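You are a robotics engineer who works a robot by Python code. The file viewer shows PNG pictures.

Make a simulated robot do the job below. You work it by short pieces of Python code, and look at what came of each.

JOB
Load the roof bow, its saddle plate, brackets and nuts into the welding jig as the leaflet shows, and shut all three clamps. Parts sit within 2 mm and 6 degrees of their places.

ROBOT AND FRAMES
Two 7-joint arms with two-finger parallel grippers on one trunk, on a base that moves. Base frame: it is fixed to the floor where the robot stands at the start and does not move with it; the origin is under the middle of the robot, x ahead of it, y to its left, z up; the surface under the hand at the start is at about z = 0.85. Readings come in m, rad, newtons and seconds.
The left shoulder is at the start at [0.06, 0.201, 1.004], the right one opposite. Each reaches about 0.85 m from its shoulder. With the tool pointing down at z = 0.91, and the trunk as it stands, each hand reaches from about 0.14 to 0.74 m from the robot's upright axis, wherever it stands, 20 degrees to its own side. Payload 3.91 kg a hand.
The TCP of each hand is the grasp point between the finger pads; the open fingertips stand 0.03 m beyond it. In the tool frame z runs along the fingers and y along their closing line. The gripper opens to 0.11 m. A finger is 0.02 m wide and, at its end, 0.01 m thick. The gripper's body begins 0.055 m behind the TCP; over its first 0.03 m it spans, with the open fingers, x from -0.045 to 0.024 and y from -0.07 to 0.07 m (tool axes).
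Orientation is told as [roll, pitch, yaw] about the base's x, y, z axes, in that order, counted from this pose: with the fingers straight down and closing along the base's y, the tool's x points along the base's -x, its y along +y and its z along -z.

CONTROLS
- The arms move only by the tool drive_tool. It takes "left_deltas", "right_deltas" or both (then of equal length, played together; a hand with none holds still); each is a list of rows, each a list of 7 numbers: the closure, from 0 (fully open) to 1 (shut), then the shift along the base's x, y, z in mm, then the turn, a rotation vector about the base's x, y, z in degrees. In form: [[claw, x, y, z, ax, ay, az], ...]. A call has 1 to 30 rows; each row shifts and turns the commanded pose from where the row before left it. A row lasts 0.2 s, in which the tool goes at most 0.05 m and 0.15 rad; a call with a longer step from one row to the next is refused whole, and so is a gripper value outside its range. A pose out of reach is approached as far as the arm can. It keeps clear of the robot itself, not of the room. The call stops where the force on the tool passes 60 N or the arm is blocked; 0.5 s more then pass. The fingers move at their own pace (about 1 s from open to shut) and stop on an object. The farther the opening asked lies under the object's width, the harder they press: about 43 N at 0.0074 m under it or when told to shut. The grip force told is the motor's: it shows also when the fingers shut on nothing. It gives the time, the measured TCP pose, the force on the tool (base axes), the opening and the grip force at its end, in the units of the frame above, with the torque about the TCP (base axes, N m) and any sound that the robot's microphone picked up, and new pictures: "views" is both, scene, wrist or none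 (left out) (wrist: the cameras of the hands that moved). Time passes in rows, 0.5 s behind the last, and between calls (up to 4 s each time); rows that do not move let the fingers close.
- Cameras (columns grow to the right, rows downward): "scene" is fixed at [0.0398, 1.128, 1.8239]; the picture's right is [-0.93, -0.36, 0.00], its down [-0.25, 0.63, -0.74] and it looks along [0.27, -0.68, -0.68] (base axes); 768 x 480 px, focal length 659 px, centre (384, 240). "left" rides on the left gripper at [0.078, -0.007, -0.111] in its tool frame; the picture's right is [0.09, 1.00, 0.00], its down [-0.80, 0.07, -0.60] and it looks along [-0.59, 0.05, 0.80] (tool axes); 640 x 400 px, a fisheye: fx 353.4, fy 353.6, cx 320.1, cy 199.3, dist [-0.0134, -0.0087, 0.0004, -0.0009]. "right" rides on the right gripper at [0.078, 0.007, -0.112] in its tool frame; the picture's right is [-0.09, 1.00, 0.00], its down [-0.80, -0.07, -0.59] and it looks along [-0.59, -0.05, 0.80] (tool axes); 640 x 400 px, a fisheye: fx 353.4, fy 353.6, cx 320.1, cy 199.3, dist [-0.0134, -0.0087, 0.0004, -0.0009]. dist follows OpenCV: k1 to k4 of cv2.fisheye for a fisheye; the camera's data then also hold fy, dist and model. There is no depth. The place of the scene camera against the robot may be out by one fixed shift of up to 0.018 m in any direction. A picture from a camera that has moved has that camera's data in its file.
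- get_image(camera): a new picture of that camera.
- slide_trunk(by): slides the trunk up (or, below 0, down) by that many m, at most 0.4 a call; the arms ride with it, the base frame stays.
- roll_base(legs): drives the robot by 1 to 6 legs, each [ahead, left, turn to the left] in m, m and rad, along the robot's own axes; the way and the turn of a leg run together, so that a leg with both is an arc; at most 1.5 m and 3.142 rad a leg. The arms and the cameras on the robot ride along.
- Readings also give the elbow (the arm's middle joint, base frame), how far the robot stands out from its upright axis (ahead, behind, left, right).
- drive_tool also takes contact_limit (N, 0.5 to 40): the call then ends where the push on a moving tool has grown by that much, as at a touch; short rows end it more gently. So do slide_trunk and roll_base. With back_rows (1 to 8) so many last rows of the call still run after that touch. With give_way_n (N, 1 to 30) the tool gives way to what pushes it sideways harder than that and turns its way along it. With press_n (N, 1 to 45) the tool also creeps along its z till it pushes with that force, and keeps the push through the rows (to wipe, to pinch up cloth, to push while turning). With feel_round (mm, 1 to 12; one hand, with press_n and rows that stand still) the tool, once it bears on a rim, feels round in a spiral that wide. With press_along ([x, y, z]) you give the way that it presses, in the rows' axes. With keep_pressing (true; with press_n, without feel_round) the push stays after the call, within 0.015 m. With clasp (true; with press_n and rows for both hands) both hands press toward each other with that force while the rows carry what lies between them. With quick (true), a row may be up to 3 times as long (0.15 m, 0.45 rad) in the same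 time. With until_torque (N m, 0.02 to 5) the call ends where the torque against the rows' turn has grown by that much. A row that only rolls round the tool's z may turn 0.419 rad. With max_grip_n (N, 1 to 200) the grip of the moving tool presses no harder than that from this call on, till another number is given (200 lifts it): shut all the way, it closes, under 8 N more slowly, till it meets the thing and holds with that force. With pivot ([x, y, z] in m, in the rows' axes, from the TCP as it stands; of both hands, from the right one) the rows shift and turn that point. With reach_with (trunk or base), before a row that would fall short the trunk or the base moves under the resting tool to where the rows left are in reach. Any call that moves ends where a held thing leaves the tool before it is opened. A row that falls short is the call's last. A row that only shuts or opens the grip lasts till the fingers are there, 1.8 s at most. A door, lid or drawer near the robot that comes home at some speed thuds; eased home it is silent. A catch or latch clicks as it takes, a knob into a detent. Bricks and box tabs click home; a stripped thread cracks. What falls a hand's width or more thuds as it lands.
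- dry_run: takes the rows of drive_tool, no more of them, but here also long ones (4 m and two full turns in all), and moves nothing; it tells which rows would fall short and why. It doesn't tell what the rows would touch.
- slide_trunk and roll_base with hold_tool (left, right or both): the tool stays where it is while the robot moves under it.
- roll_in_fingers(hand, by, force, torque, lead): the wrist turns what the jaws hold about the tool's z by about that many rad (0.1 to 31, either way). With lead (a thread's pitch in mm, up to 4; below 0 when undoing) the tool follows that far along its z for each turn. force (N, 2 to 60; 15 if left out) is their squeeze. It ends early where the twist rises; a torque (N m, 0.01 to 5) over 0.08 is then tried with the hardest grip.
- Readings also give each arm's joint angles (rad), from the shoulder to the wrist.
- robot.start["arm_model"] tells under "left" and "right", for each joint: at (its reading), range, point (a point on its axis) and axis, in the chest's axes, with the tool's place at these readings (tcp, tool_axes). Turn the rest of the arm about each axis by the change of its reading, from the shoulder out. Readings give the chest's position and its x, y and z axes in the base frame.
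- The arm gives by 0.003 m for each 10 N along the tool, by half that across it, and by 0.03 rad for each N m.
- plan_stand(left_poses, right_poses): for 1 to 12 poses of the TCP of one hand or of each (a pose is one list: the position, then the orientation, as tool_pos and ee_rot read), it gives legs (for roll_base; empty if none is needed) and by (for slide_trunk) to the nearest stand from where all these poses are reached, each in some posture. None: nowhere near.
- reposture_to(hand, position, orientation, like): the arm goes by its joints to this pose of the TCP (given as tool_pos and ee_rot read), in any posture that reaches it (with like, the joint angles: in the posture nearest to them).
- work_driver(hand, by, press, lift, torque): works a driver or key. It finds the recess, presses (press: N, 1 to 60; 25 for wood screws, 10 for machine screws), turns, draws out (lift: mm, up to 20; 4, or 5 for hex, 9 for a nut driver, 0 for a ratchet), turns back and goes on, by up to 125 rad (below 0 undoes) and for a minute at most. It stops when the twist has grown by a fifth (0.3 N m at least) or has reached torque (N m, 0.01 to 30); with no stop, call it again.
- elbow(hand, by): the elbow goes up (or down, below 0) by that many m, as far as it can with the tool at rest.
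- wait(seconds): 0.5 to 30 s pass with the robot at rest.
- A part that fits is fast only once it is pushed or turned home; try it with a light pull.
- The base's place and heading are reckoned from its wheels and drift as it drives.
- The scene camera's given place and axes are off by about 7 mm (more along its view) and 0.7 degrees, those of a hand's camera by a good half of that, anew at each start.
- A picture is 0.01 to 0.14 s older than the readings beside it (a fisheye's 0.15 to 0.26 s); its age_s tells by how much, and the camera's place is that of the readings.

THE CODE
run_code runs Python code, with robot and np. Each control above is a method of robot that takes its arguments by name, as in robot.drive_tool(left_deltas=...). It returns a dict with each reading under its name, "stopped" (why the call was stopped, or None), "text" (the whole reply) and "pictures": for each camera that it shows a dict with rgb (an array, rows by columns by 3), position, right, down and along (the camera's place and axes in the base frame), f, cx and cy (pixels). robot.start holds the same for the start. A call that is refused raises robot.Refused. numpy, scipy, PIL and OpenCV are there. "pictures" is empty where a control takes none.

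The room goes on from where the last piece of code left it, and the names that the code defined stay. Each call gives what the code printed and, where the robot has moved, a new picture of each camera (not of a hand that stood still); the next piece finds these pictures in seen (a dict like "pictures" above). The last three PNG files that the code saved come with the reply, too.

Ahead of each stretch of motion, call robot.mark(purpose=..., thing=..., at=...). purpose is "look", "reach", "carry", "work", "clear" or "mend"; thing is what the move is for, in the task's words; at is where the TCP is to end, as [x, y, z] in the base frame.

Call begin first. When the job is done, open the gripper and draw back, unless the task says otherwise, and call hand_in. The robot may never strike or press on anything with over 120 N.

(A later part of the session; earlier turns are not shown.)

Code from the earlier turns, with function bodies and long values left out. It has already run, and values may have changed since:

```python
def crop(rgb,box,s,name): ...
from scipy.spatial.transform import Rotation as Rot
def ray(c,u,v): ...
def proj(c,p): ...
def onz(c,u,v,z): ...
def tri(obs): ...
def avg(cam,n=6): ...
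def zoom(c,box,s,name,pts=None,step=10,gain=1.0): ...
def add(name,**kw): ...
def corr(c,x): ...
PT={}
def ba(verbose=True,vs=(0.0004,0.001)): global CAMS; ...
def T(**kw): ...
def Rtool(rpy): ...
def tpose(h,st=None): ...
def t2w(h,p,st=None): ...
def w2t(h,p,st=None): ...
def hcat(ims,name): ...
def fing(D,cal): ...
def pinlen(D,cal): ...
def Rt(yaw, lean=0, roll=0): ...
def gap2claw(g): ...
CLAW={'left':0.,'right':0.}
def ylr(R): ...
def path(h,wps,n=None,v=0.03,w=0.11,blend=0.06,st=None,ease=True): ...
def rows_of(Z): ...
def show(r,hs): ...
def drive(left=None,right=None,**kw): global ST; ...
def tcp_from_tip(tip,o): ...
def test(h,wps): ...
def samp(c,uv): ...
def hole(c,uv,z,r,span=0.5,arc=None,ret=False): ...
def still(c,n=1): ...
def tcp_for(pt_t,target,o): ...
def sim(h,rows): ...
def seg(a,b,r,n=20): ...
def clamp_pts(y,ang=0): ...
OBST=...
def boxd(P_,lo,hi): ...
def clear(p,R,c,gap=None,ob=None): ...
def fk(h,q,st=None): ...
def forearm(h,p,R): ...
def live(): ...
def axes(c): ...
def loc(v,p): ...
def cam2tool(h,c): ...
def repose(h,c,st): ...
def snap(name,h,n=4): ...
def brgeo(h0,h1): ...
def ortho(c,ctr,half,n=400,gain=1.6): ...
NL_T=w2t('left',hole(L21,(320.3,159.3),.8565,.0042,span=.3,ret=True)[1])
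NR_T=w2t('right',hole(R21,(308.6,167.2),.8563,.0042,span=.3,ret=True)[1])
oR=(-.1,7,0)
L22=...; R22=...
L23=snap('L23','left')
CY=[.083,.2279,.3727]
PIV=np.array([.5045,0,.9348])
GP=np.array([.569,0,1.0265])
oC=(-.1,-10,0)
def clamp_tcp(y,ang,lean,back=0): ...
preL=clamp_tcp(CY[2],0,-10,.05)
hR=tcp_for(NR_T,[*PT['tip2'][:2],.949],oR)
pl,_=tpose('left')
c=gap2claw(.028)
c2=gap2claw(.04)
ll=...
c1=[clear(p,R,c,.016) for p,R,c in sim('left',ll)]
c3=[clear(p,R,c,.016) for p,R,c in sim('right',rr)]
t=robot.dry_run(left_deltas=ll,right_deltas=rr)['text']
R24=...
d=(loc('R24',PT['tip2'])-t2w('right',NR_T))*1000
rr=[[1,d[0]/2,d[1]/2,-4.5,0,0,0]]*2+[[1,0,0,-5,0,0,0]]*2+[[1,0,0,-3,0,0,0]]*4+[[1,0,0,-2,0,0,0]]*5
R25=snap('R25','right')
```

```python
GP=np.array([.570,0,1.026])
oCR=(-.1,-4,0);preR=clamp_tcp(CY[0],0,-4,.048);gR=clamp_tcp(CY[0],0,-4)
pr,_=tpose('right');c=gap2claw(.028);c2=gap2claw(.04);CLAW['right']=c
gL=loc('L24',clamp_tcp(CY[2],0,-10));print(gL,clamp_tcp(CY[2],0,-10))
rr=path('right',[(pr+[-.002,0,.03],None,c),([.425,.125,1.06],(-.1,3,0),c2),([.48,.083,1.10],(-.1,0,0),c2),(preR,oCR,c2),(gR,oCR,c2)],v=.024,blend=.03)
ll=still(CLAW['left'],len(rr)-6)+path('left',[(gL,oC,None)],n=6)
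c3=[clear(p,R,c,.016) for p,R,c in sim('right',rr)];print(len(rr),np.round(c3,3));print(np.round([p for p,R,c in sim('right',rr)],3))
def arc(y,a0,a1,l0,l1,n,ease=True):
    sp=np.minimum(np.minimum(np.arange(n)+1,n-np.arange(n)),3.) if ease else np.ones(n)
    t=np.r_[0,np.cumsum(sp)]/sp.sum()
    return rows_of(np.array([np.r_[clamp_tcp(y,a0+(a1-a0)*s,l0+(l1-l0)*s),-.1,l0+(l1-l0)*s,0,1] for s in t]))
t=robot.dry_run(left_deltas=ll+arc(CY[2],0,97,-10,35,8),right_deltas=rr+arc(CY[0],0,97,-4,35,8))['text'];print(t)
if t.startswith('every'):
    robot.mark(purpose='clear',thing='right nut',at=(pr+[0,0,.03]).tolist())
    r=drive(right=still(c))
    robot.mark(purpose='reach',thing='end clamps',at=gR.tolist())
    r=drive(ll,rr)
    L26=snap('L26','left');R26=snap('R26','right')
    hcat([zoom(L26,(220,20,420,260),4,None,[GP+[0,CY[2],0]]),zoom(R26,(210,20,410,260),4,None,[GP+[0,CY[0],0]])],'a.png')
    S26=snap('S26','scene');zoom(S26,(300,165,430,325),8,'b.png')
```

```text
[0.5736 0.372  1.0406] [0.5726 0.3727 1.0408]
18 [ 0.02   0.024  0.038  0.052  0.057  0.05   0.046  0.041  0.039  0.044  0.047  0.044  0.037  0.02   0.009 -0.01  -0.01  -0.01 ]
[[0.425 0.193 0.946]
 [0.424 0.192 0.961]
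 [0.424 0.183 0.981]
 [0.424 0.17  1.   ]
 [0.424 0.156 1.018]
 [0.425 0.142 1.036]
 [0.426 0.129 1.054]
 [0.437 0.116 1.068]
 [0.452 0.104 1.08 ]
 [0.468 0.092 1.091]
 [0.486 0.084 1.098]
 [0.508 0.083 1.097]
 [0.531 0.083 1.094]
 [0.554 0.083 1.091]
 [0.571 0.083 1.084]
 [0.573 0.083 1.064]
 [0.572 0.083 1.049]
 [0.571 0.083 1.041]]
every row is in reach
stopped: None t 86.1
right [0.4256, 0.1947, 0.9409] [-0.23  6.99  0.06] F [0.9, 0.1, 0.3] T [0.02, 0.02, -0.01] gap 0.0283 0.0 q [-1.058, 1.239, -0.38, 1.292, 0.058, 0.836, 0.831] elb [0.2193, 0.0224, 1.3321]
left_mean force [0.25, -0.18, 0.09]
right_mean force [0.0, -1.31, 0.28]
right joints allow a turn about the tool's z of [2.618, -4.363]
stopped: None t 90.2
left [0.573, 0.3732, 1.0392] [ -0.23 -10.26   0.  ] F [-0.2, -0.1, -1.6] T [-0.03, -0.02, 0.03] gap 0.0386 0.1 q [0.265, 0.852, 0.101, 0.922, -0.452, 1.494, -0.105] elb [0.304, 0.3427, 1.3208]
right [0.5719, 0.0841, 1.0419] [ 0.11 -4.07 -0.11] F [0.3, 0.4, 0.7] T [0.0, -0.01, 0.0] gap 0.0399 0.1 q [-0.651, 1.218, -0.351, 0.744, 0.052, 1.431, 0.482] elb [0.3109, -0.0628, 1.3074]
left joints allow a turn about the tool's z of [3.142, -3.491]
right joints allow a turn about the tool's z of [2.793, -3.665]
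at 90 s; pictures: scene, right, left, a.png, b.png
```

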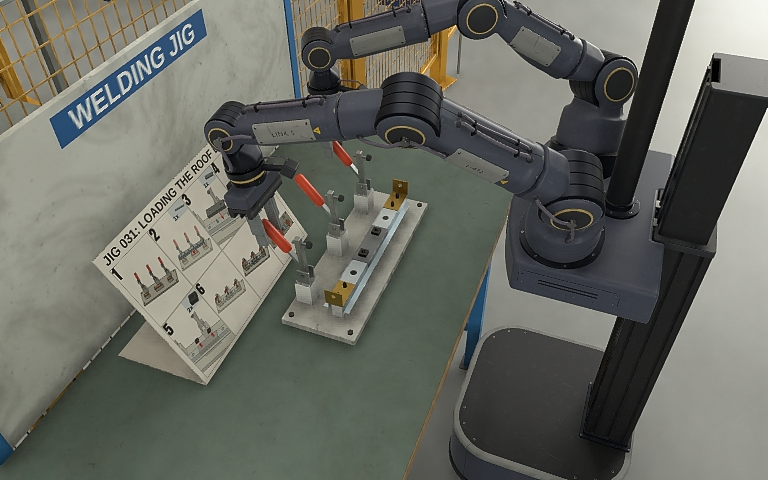

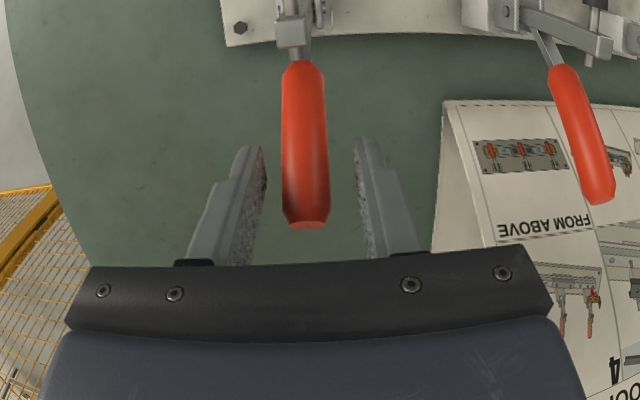

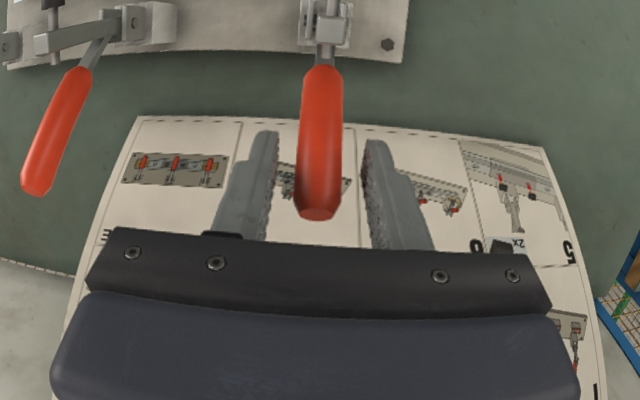

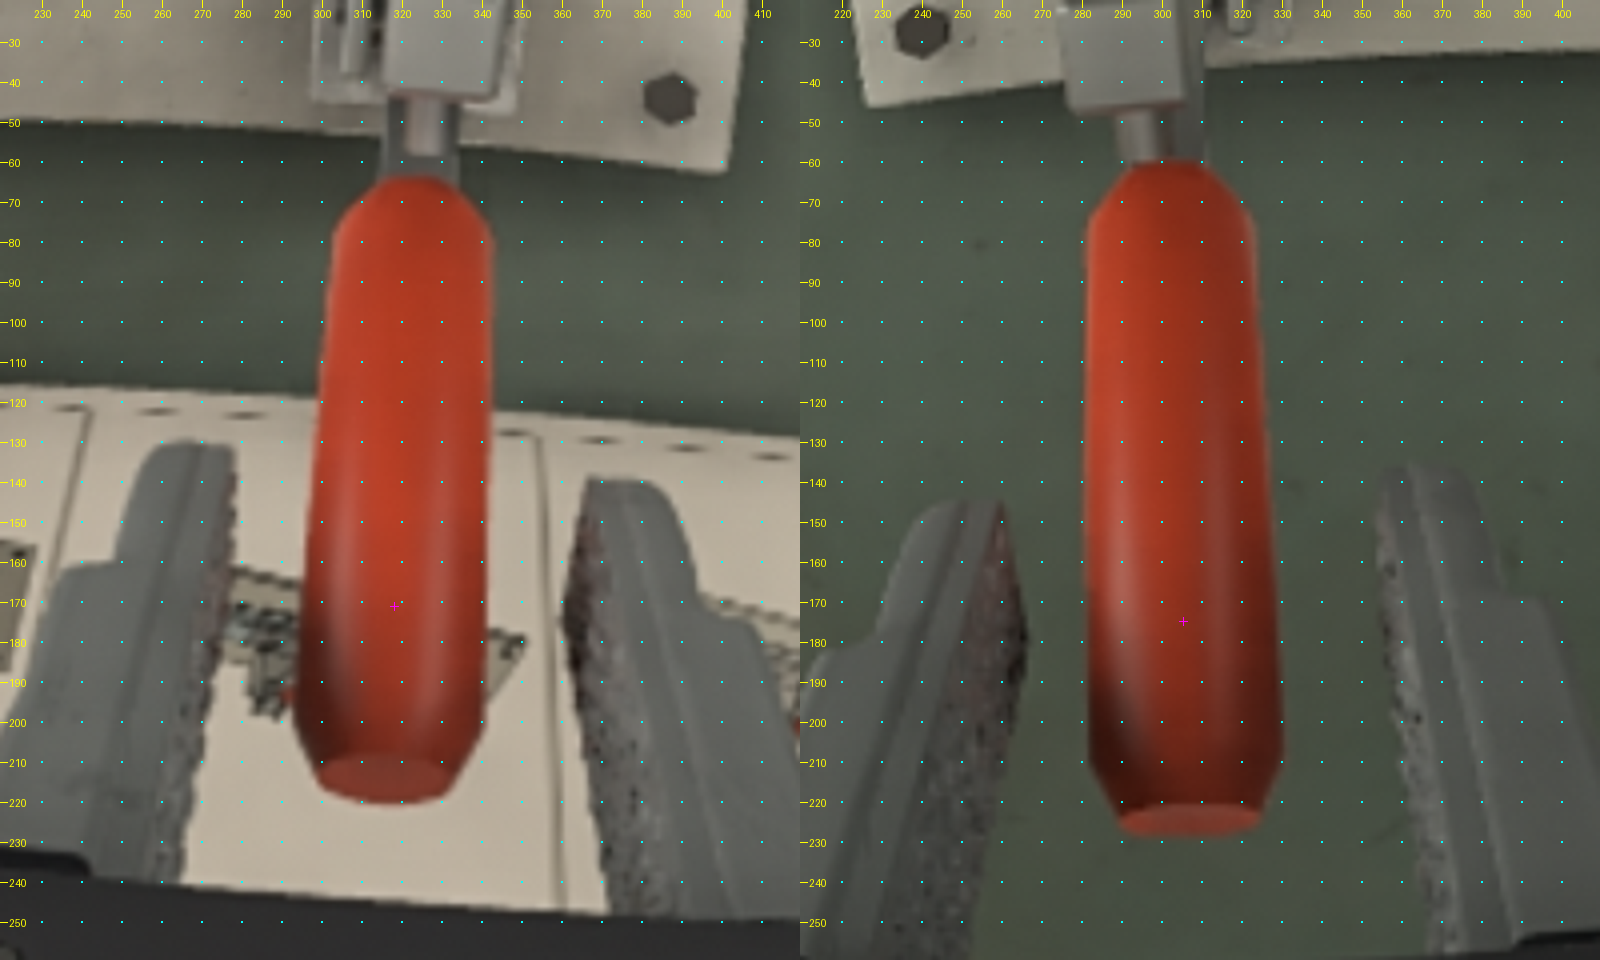

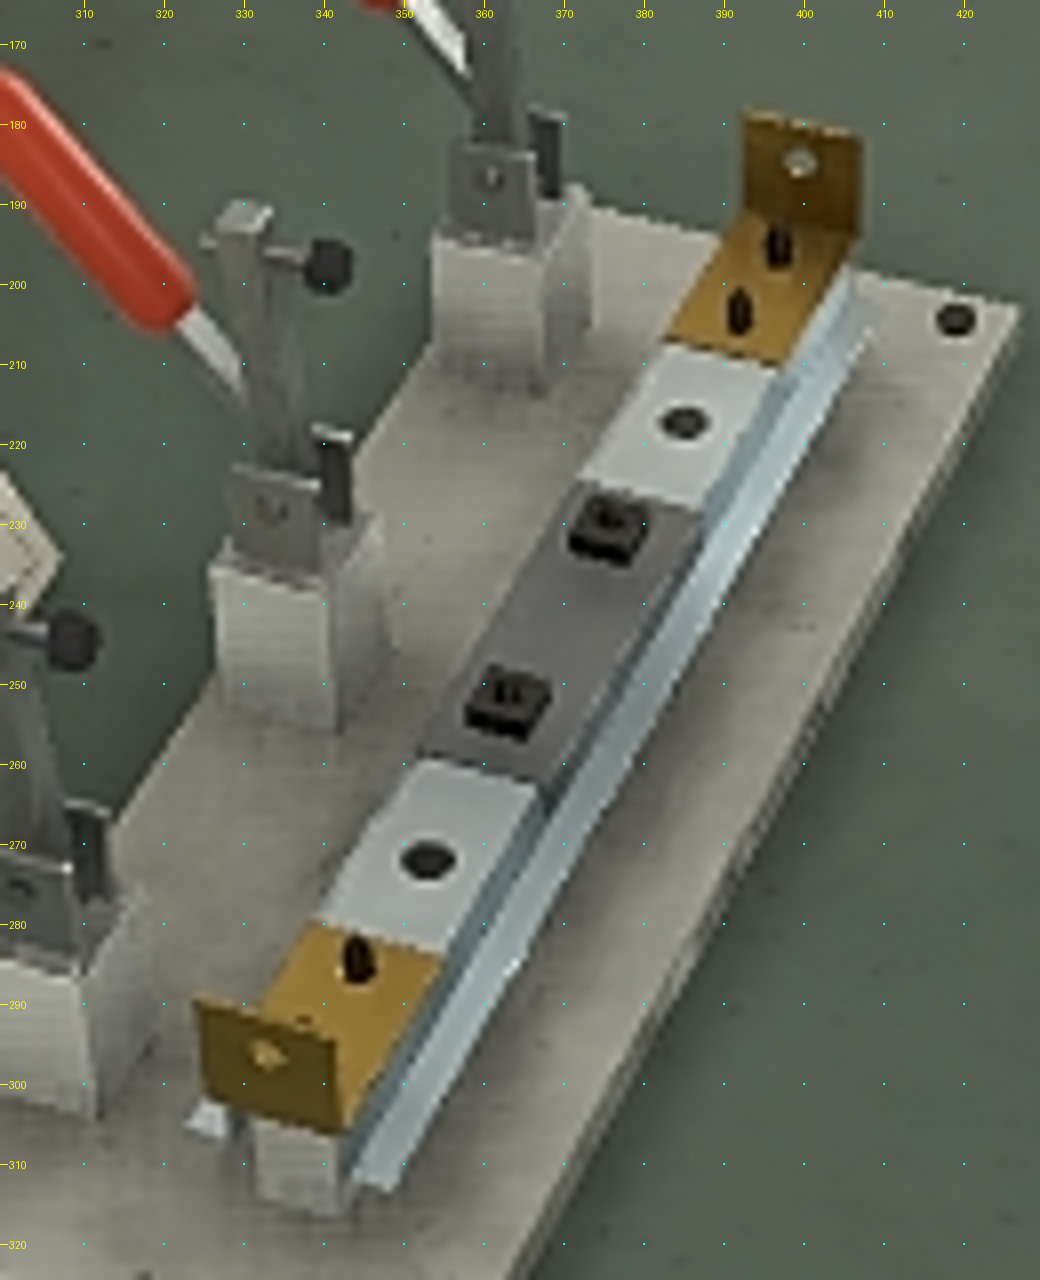

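```python
robot.mark(purpose='work',thing='end clamps',at=clamp_tcp(CY[2],95,35).tolist())
r=drive([[.75,0,-.3,0,0,0,0]]+still(1.0,2),[[.75,0,-.9,0,0,0,0]]+still(1.0,2),max_grip_n=15)
if r['stopped'] is None:
    r=drive(arc(CY[2],0,72,-10,22,14),arc(CY[0],0,72,-4,22,14))
    print(r['text'][-500:])
L27=snap('L27','left');R27=snap('R27','right');S27=snap('S27','scene')
def cp(p,y,ang): return PIV+Rot.from_euler('y',-ang,degrees=True).apply(np.array(p)-PIV)+[0,y,0]
KP=[[.5822,0,1.0407],[.5345,0,.983],[.489,0,1.011],[.511,0,1.021]]
hcat([zoom(L27,(220,20,420,260),4,None,[cp(p,CY[2],72) for p in KP]),zoom(R27,(210,20,410,260),4,None,[cp(p,CY[0],72) for p in KP])],'a.png')
zoom(S27,(280,130,440,325),7,'b.png',[cp(p,y,72) for p in KP for y in CY[::2]])
```

```text
stopped: None t 92.4
left [0.5738, 0.3726, 1.041] [-0.29 -9.97 -0.17] F [-2.4, -2.5, 0.8] T [-0.01, -0.04, -0.02] gap 0.0198 12.7 q [0.267, 0.848, 0.103, 0.925, -0.449, 1.491, -0.106] elb [0.305, 0.341, 1.3213]
right [0.5715, 0.0814, 1.0409] [ 0.   -4.13  0.  ] F [2.5, -2.1, -0.1] T [0.14, -0.02, -0.1] gap 0.0196 13.1 q [-0.648, 1.218, -0.349, 0.744, 0.054, 1.431, 0.482] elb [0.3148, -0.0611, 1.3104]
left_mean force [-1.27, -1.94, 0.69]
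right_mean force [1.74, -1.21, -0.02]
left joints allow a turn about the tool's z of [3.142, -3.491]
right joints allow a turn about the tool's z of [2.793, -3.665]
stopped: None t 95.7
left [0.4339, 0.3731, 1.0409] [-0.06 22.29  0.  ] F [-1.1, -2.2, 3.8] T [0.17, -0.11, 0.04] gap 0.0199 13.1 q [0.518, 0.202, 0.122, 1.997, -0.375, 0.473, -0.18] elb [0.1185, 0.3457, 1.4343]
right [0.4329, 0.0827, 1.0427] [ 0.46 22.12 -0.11] F [-0.5, -1.9, 4.1] T [-0.36, -0.1, -0.13] gap 0.0197 12.8 q [-1.218, 0.857, -0.597, 1.737, -0.131, 0.613, 0.836] elb [0.1477, -0.0522, 1.4252]
left joints allow a turn about the tool's z of [3.491, -4.363]
right joints allow a turn about the tool's z of [3.142, -4.538]
8
right_joint angles: [-1.218, 0.857, -0.597, 1.737, -0.131, 0.613, 0.836]
right_elbow: [0.1477, -0.0522, 1.4252]
left joints allow a turn about the tool's z of: [3.491, -4.363]
right joints allow a turn about the tool's z of: [3.142, -4.538]
trunk travel left (down, up): [-0.579, 0.011]
robot x, y, heading: [0.002, -0.0002, 0.002]
stands out: [0.453, 0.287, 0.429, 0.291]
chest position: [0.0013, 0.0009, 1.1338]
chest axes: [[1.0, -0.0001, -0.0008], [0.0001, 1.0, -0.0007], [0.0008, 0.0007, 1.0]]
at 96 s; pictures: scene, right, left, a.png, b.png
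```

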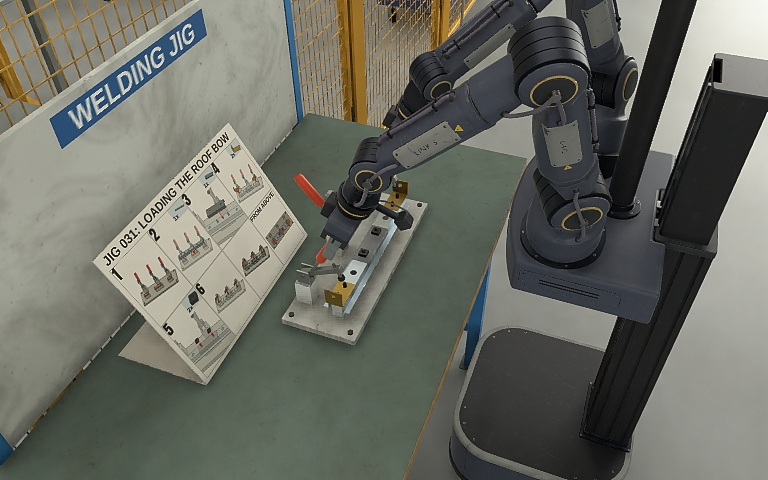

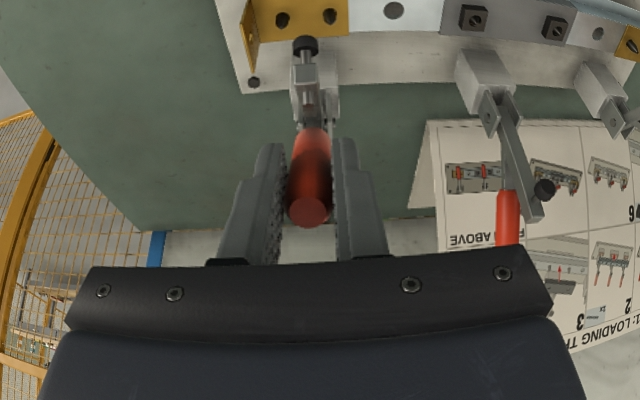

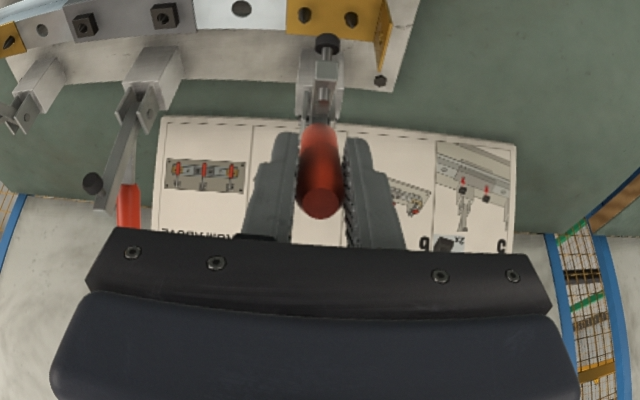

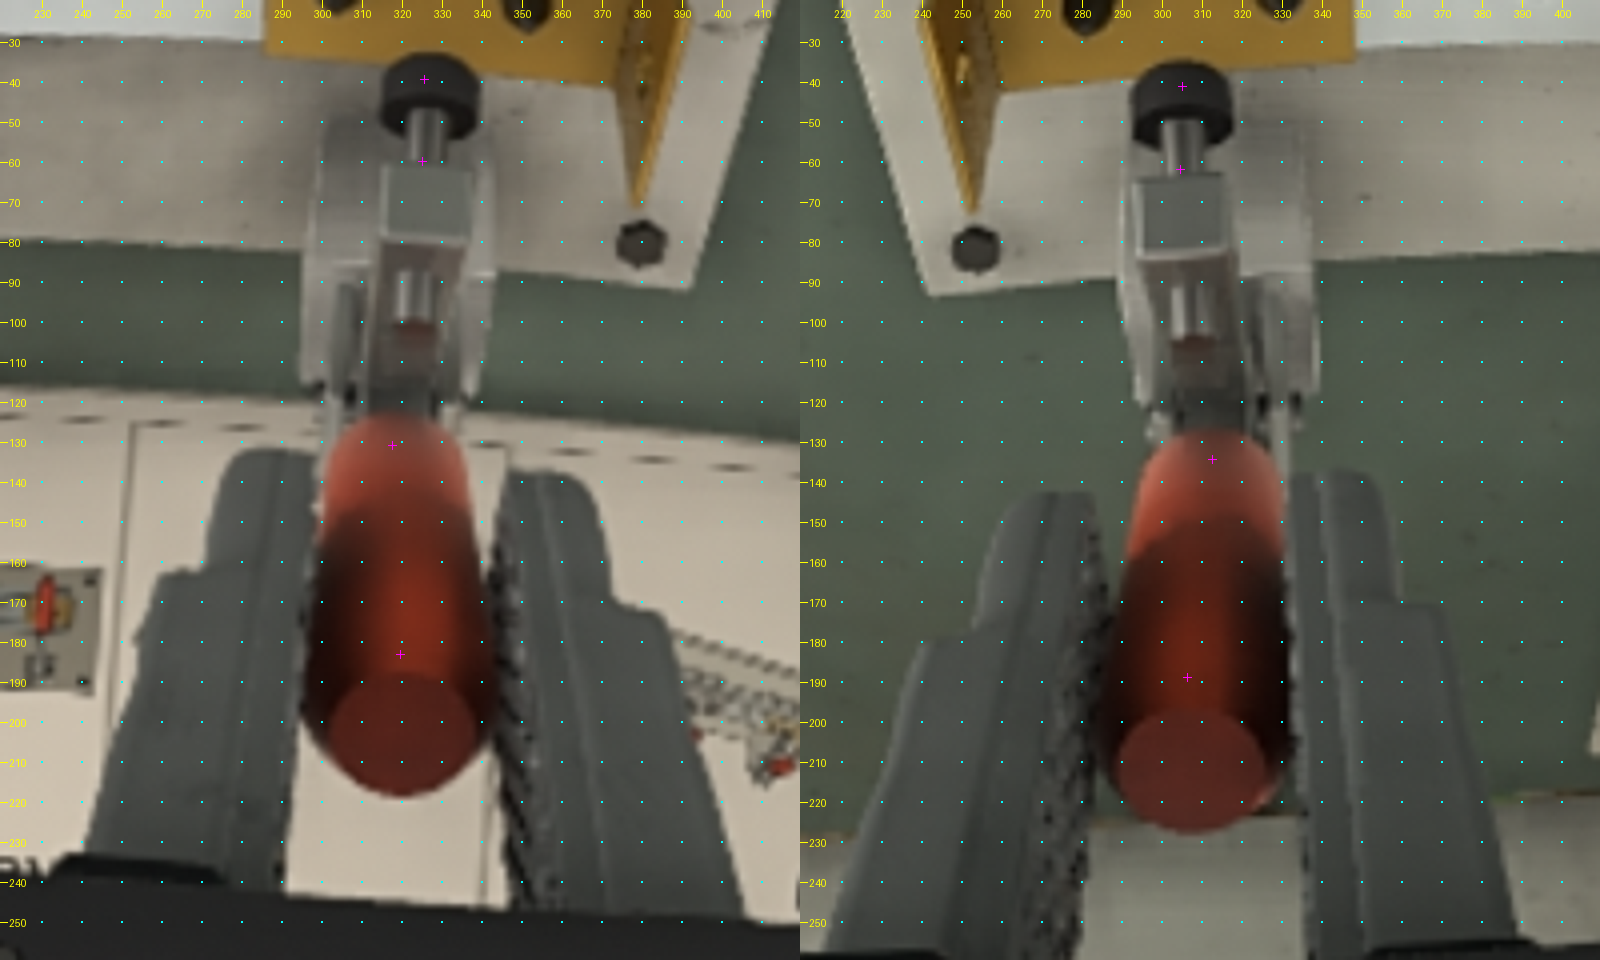

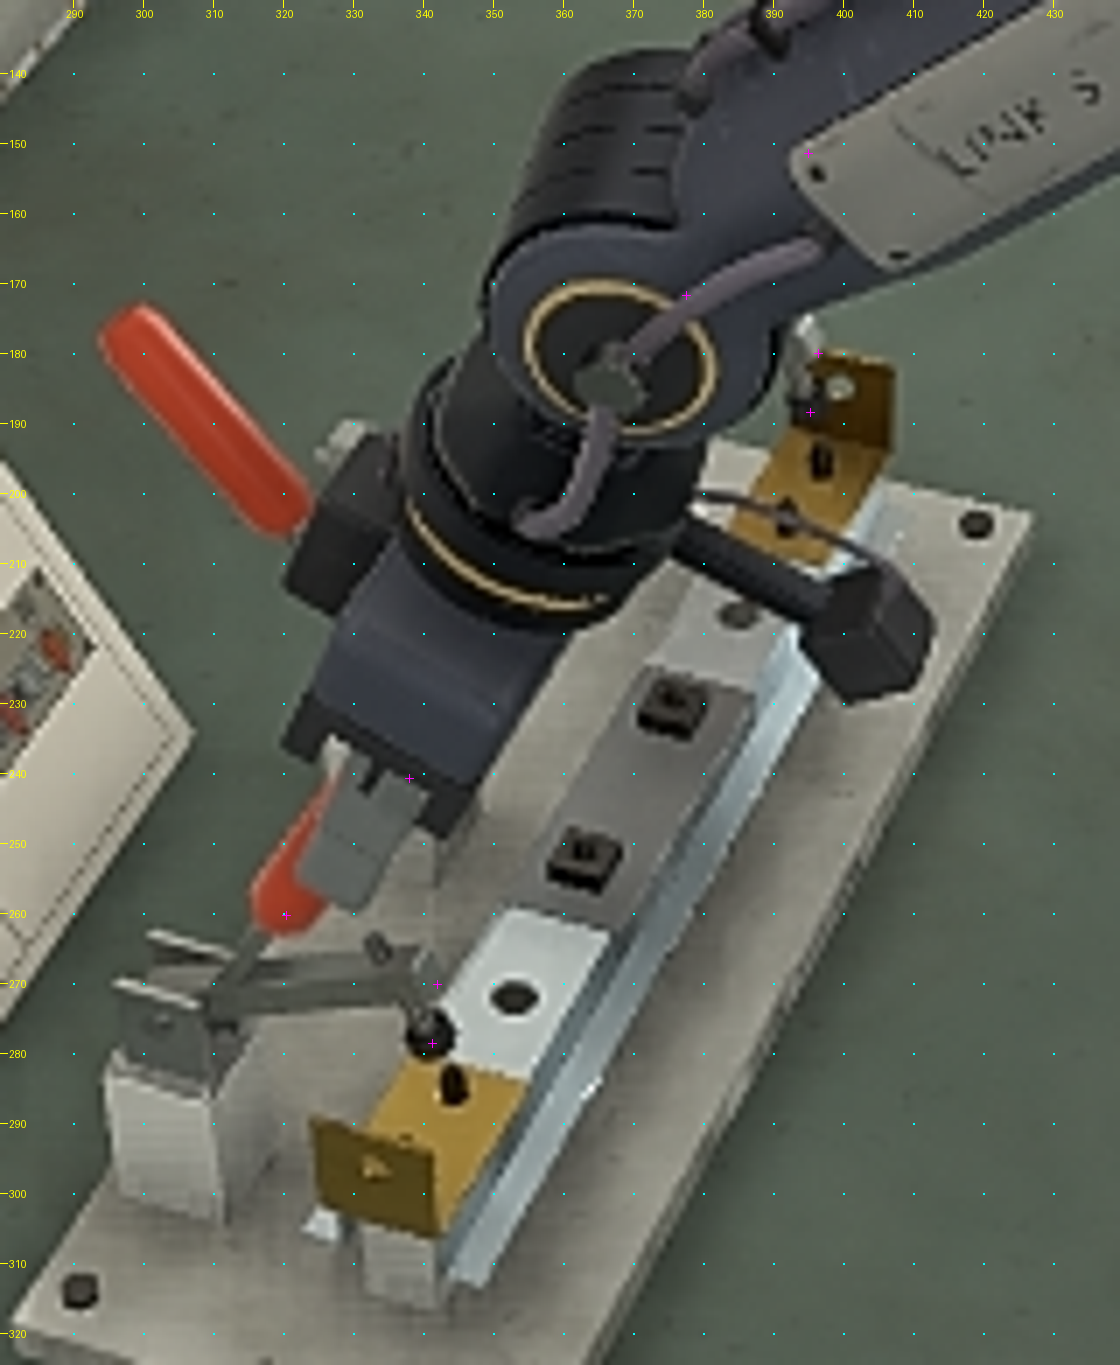

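```python
def cang(c,uv,p,y):
    a=np.arange(0,115,.1);e=[np.linalg.norm(proj(c,cp(p,y,k))-uv) for k in a];return round(float(a[np.argmin(e)]),1),round(float(min(e)),1)
print(cang(L27,(320,203),KP[0],CY[2]),cang(R27,(307.5,212),KP[0],CY[0]),cang(L27,(326,70),KP[3],CY[2]),cang(R27,(304.5,73),KP[3],CY[0]),cang(S27,(340.8,277),KP[2],CY[2]))
print(robot.dry_run(left_deltas=arc(CY[2],72,102,22,52,12,False),right_deltas=arc(CY[0],72,102,22,52,12,False))['text'])
hcat([ortho(c,[*PT[n][:2],.9145],.025,400,1.8) for c in (L27,R27) for n in('tip3','tip2')],'a.png')
```

```text
(68.4, 2.4) (67.8, 1.3) (68.0, 1.6) (67.7, 0.8) (68.8, 0.1)
every row is in reach
at 96 s; pictures: scene, a.png
```

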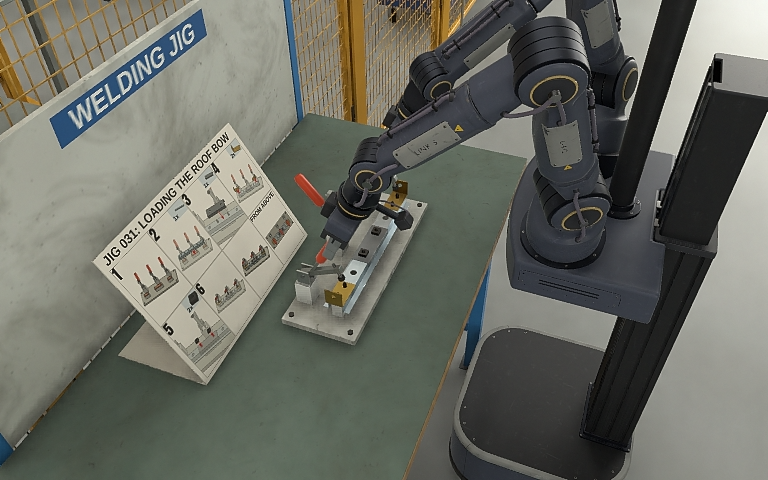

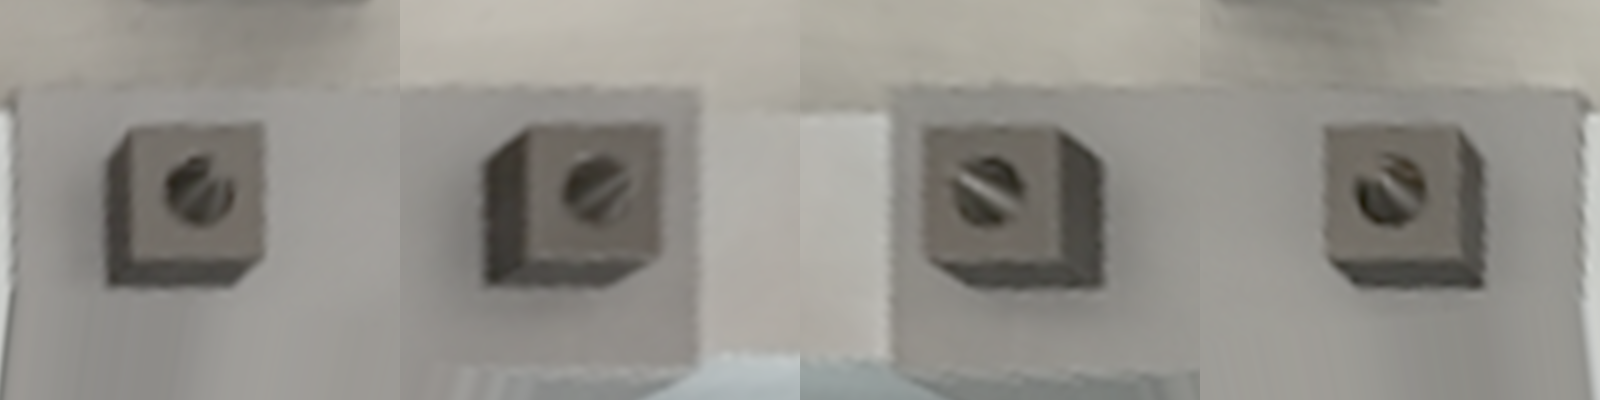

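```python
r=drive(arc(CY[2],72,100,22,50,14,False),arc(CY[0],72,100,22,50,14,False),max_grip_n=40,contact_limit=25)
print([l for l in r['text'].split('\n') if 'sound' in l or 'click' in l or 'thud' in l])
L28=snap('L28','left');R28=snap('R28','right');S28=snap('S28','scene')
hcat([zoom(L28,(220,0,420,260),4,None,[cp(p,CY[2],95) for p in KP]),zoom(R28,(210,0,410,260),4,None,[cp(p,CY[0],95) for p in KP])],'a.png')
zoom(S28,(280,130,440,325),7,'b.png',[cp(p,y,95) for p in KP for y in CY[::2]])
```

```text
stopped: None t 99.7
left [0.3949, 0.3731, 0.9992] [-1.09 50.31  1.03] F [3.3, 1.2, 20.4] T [-0.09, 0.05, -0.17] gap 0.0198 43.0 q [1.541, 0.405, 0.913, 2.372, -0.318, -0.342, -0.646] elb [0.064, 0.4335, 1.3841]
right [0.3928, 0.0823, 0.9988] [ 0.06 49.9  -0.11] F [3.2, -1.4, 13.2] T [0.2, -0.19, 0.17] gap 0.0196 42.7 q [-1.438, 1.016, -0.532, 2.068, -1.59, 0.466, 2.564] elb [0.0974, 0.0029, 1.4009]
left joints allow a turn about the tool's z of [2.967, -5.934]
right joints allow a turn about the tool's z of [0.349, -5.585]
heard click, click
['heard: click, click']
at 100 s; pictures: scene, right, left, a.png, b.png
```

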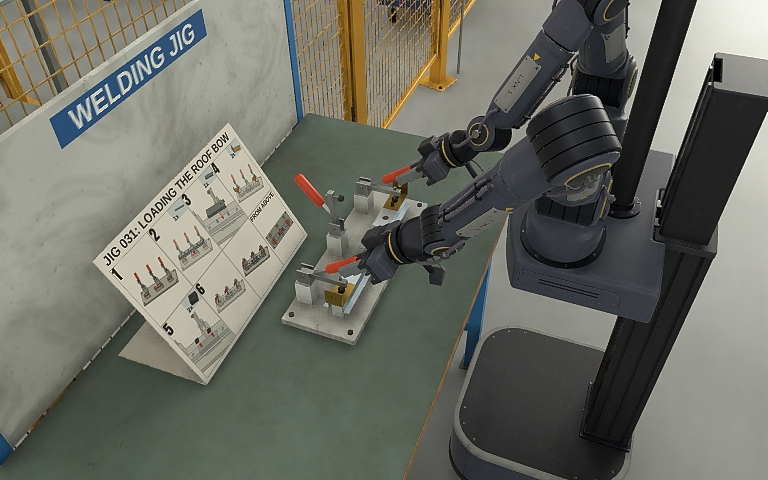

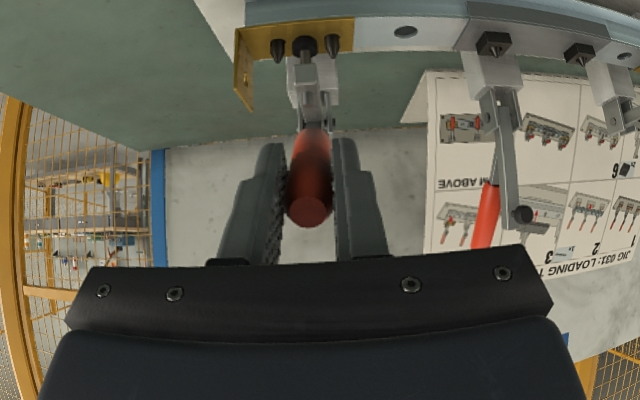

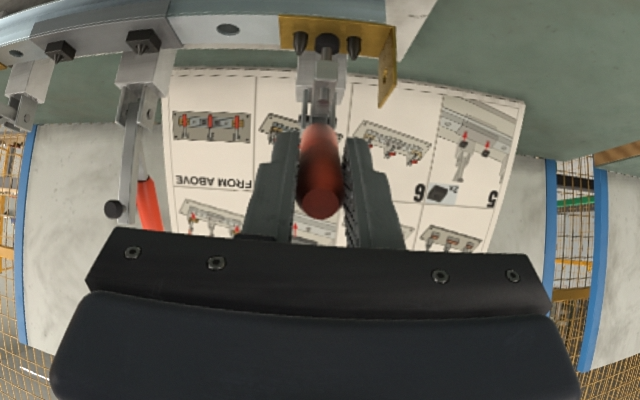

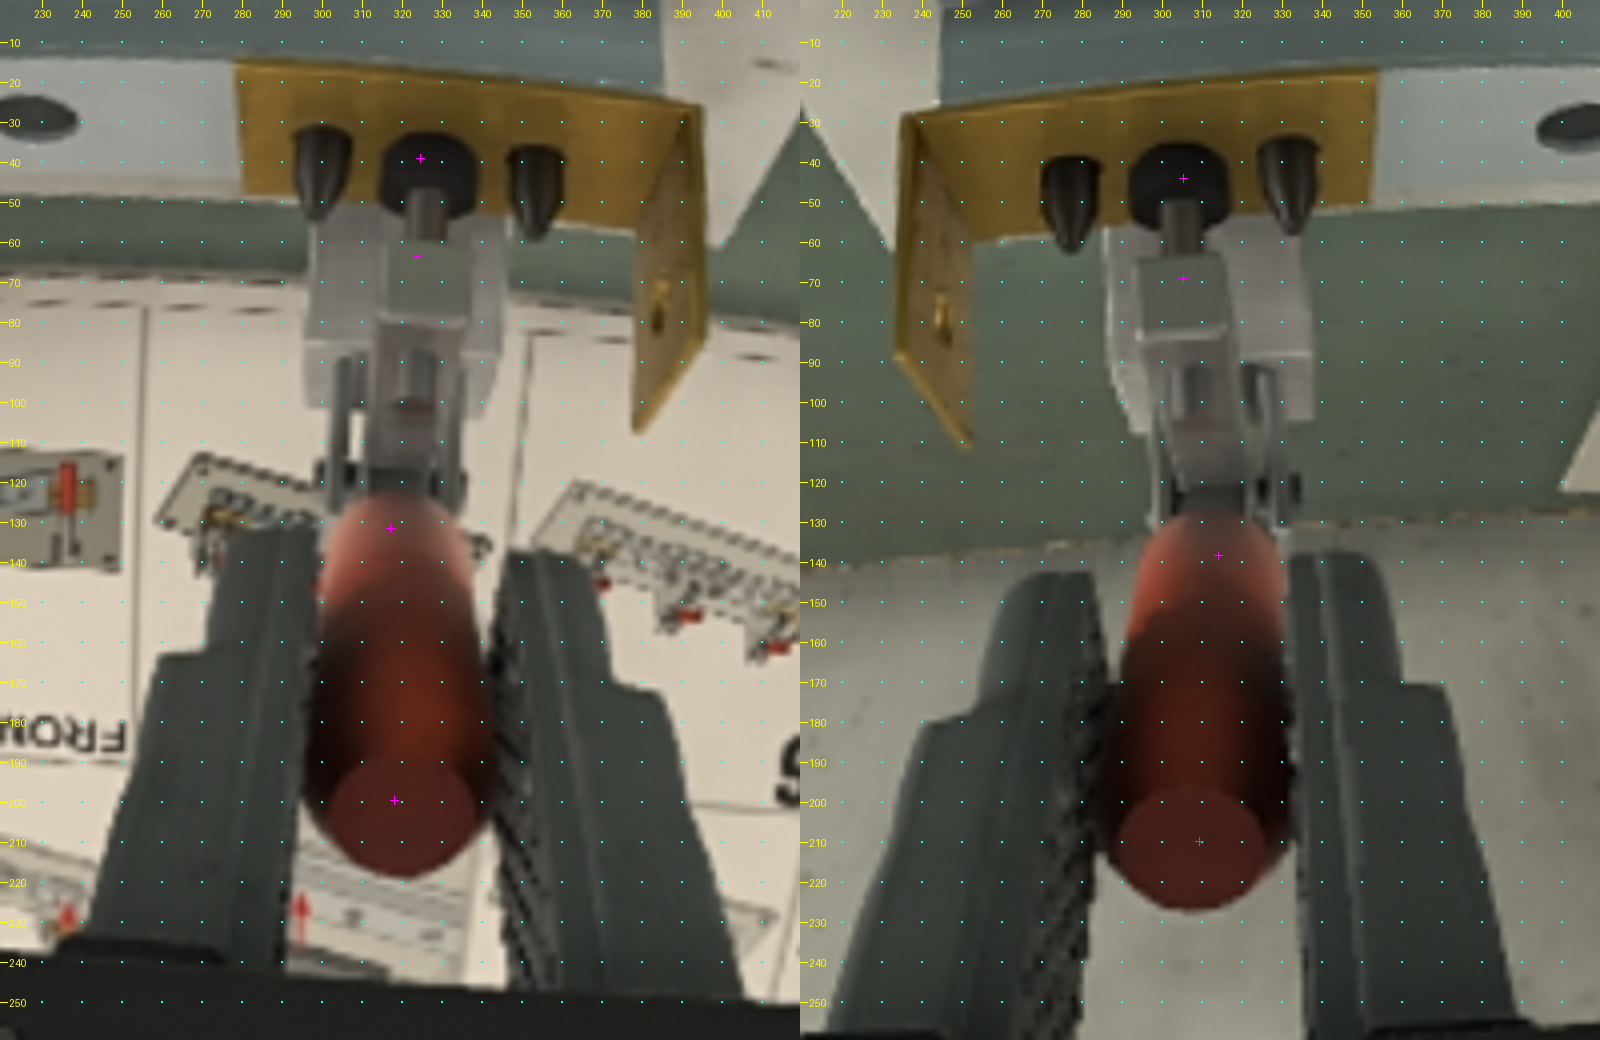

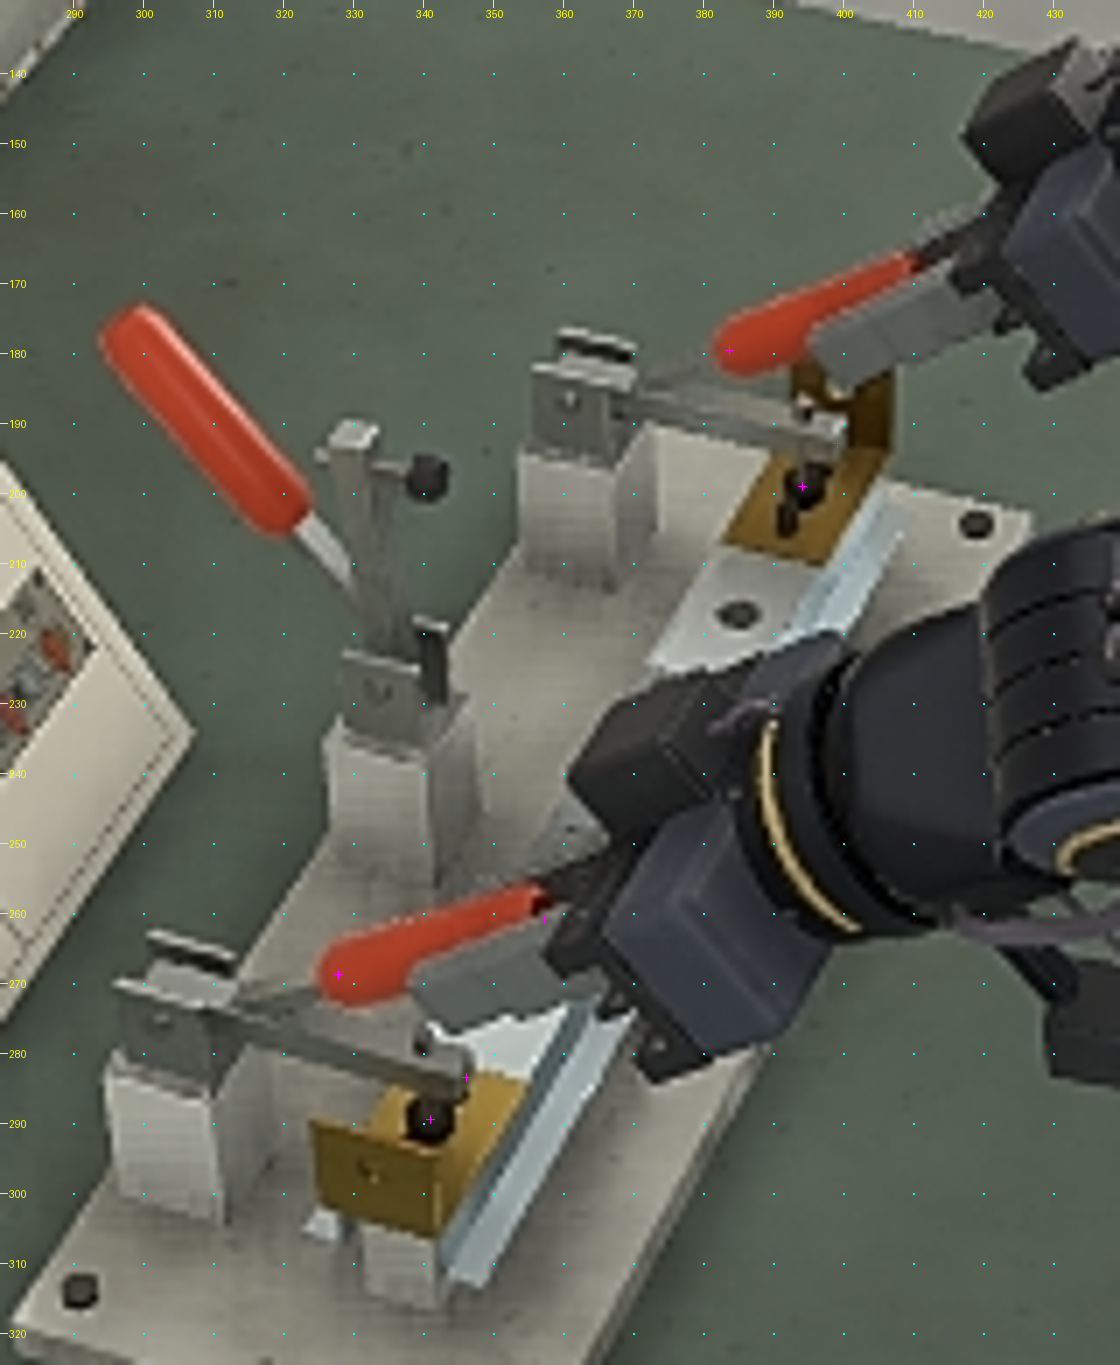

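```python
GP=np.array([.5635,0,1.018])
def clamp_tcp(y,ang,lean,back=0):
    gp=PIV+Rot.from_euler('y',-ang,degrees=True).apply(GP-PIV)+[0,y,0]
    return gp-Rt(-.1,lean,0)[:,2]*(0.023+back)
oM=(-.1,-15,0);preM=clamp_tcp(CY[1],0,-15,.048);gM=clamp_tcp(CY[1],0,-15)
pl,Rl=tpose('left');pr,Rr=tpose('right');c=gap2claw(.04);CLAW['left']=CLAW['right']=c
ll=path('left',[(pl+[-.012,0,.06],(-.1,42,0),c),([.47,.29,1.105],(-.1,10,0),c),(preM,oM,c),(gM,oM,c)],v=.024,w=.1,blend=.025)
rr=path('right',[(pr+[-.012,0,.06],(0,42,0),c),([.37,-.09,1.11],(0,10,0),c)],n=14,blend=.05);rr+=still(c,len(ll)-len(rr))
OB2=np.concatenate([clamp_pts(CY[0],95),clamp_pts(CY[1],0),clamp_pts(CY[2],95),OBST[240:]])
print(len(ll),np.round([clear(p,R,c,ob=OB2) for p,R,c in sim('left',ll)],3));print(np.round([p+R[:,2]*.03 for p,R,c in sim('left',ll)],3));print(np.round([p+R[:,2]*.03 for p,R,c in sim('right',rr)][:6],3))
t=robot.dry_run(left_deltas=ll+arc(CY[1],0,70,-15,12,6,False)+arc(CY[1],70,97,12,39,3,False),right_deltas=rr+still(c,9))['text'];print(t)
```

```text
18 [-0.01  -0.01   0.008  0.024  0.034  0.045  0.059  0.07   0.064  0.056  0.048  0.044  0.029  0.016  0.007 -0.01  -0.01  -0.01 ]
[[0.416 0.373 0.987]
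 [0.412 0.373 1.002]
 [0.407 0.373 1.023]
 [0.408 0.367 1.039]
 [0.421 0.353 1.045]
 [0.433 0.339 1.052]
 [0.446 0.324 1.058]
 [0.458 0.31  1.065]
 [0.471 0.296 1.072]
 [0.486 0.283 1.073]
 [0.504 0.272 1.07 ]
 [0.522 0.261 1.066]
 [0.54  0.25  1.063]
 [0.557 0.238 1.06 ]
 [0.571 0.229 1.054]
 [0.568 0.228 1.034]
 [0.564 0.228 1.019]
 [0.562 0.228 1.011]]
[[0.414 0.082 0.986]
 [0.411 0.082 0.998]
 [0.406 0.082 1.017]
 [0.402 0.078 1.033]
 [0.398 0.064 1.041]
 [0.396 0.045 1.045]]
every row is in reach
at 100 s; pictures: scene
```

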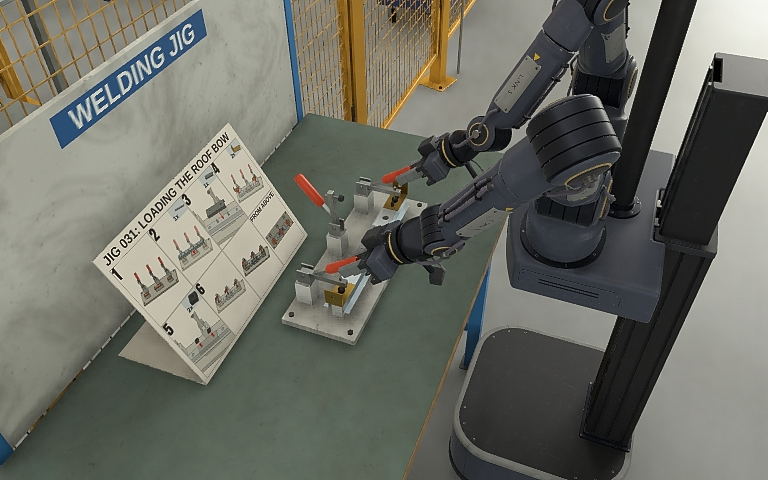

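```python
robot.mark(purpose='clear',thing='end clamps',at=[.37,-.09,1.11])
r=drive(still(c),still(c))
pl,Rl=tpose('left');pr,Rr=tpose('right');preM=clamp_tcp(CY[1],0,-15,.056)
ll=path('left',[(pl+[-.012,0,.063],(-.1,42,0),c),([.48,.262,1.105],(-.1,8,0),c),(preM,oM,c),(gM,oM,c)],v=.024,w=.1,blend=.025)
rr=path('right',[(pr+[-.012,0,.063],(0,42,0),c),([.37,-.09,1.11],(0,10,0),c)],n=14,blend=.05);rr+=still(c,len(ll)-len(rr))
t=robot.dry_run(left_deltas=ll,right_deltas=rr)['text'];print(t)
if t.startswith('every'):
    robot.mark(purpose='reach',thing='middle clamp',at=gM.tolist())
    r=drive(ll,rr)
    L29=snap('L29','left');S29=snap('S29','scene')
    hcat([zoom(L29,(220,20,420,260),4,None,[GP+[0,CY[1],0],t2w('left',[0,0,.023])]),zoom(S29,(280,150,440,325),6,None,[cp(p,y,95) for p in KP for y in CY[::2]])],'a.png')
    print(gM)
```

```text
stopped: None t 101.3
left [0.3962, 0.3721, 1.0004] [-1.09 50.31  0.92] F [-0.7, -0.2, 0.4] T [0.03, 0.0, 0.01] gap 0.0399 0.1 q [1.543, 0.396, 0.918, 2.375, -0.316, -0.342, -0.639] elb [0.0667, 0.4313, 1.3816]
right [0.3939, 0.0821, 0.9995] [ 0.17 49.9  -0.23] F [-0.1, -1.3, 0.5] T [-0.01, 0.0, -0.03] gap 0.0398 0.1 q [-1.438, 1.012, -0.534, 2.072, -1.593, 0.466, 2.564] elb [0.0998, 0.0037, 1.4031]
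left_mean force [-0.36, 0.54, -0.48]
right_mean force [-0.02, -0.29, 0.71]
left joints allow a turn about the tool's z of [2.967, -5.934]
right joints allow a turn about the tool's z of [0.349, -5.585]
every row is in reach
stopped: None t 105.5
left [0.5658, 0.2276, 1.0313] [  0.29 -15.3    0.29] F [0.0, 0.1, -0.5] T [0.02, -0.02, -0.01] gap 0.0399 0.1 q [0.325, 1.019, 0.771, 1.025, -0.894, 1.691, 0.407] elb [0.3336, 0.3482, 1.2706]
right [0.3679, -0.0889, 1.1056] [ 0.06 10.2   0.4 ] F [0.3, -0.2, 0.4] T [-0.01, 0.0, -0.04] gap 0.0398 0.0 q [-0.688, 0.239, -0.166, 2.047, -0.44, 0.92, 0.771] elb [0.1207, -0.2656, 1.461]
left joints allow a turn about the tool's z of [3.491, -2.793]
right joints allow a turn about the tool's z of [3.665, -4.014]
[0.5695 0.2279 1.0402]
at 106 s; pictures: scene, right, left, a.png
```

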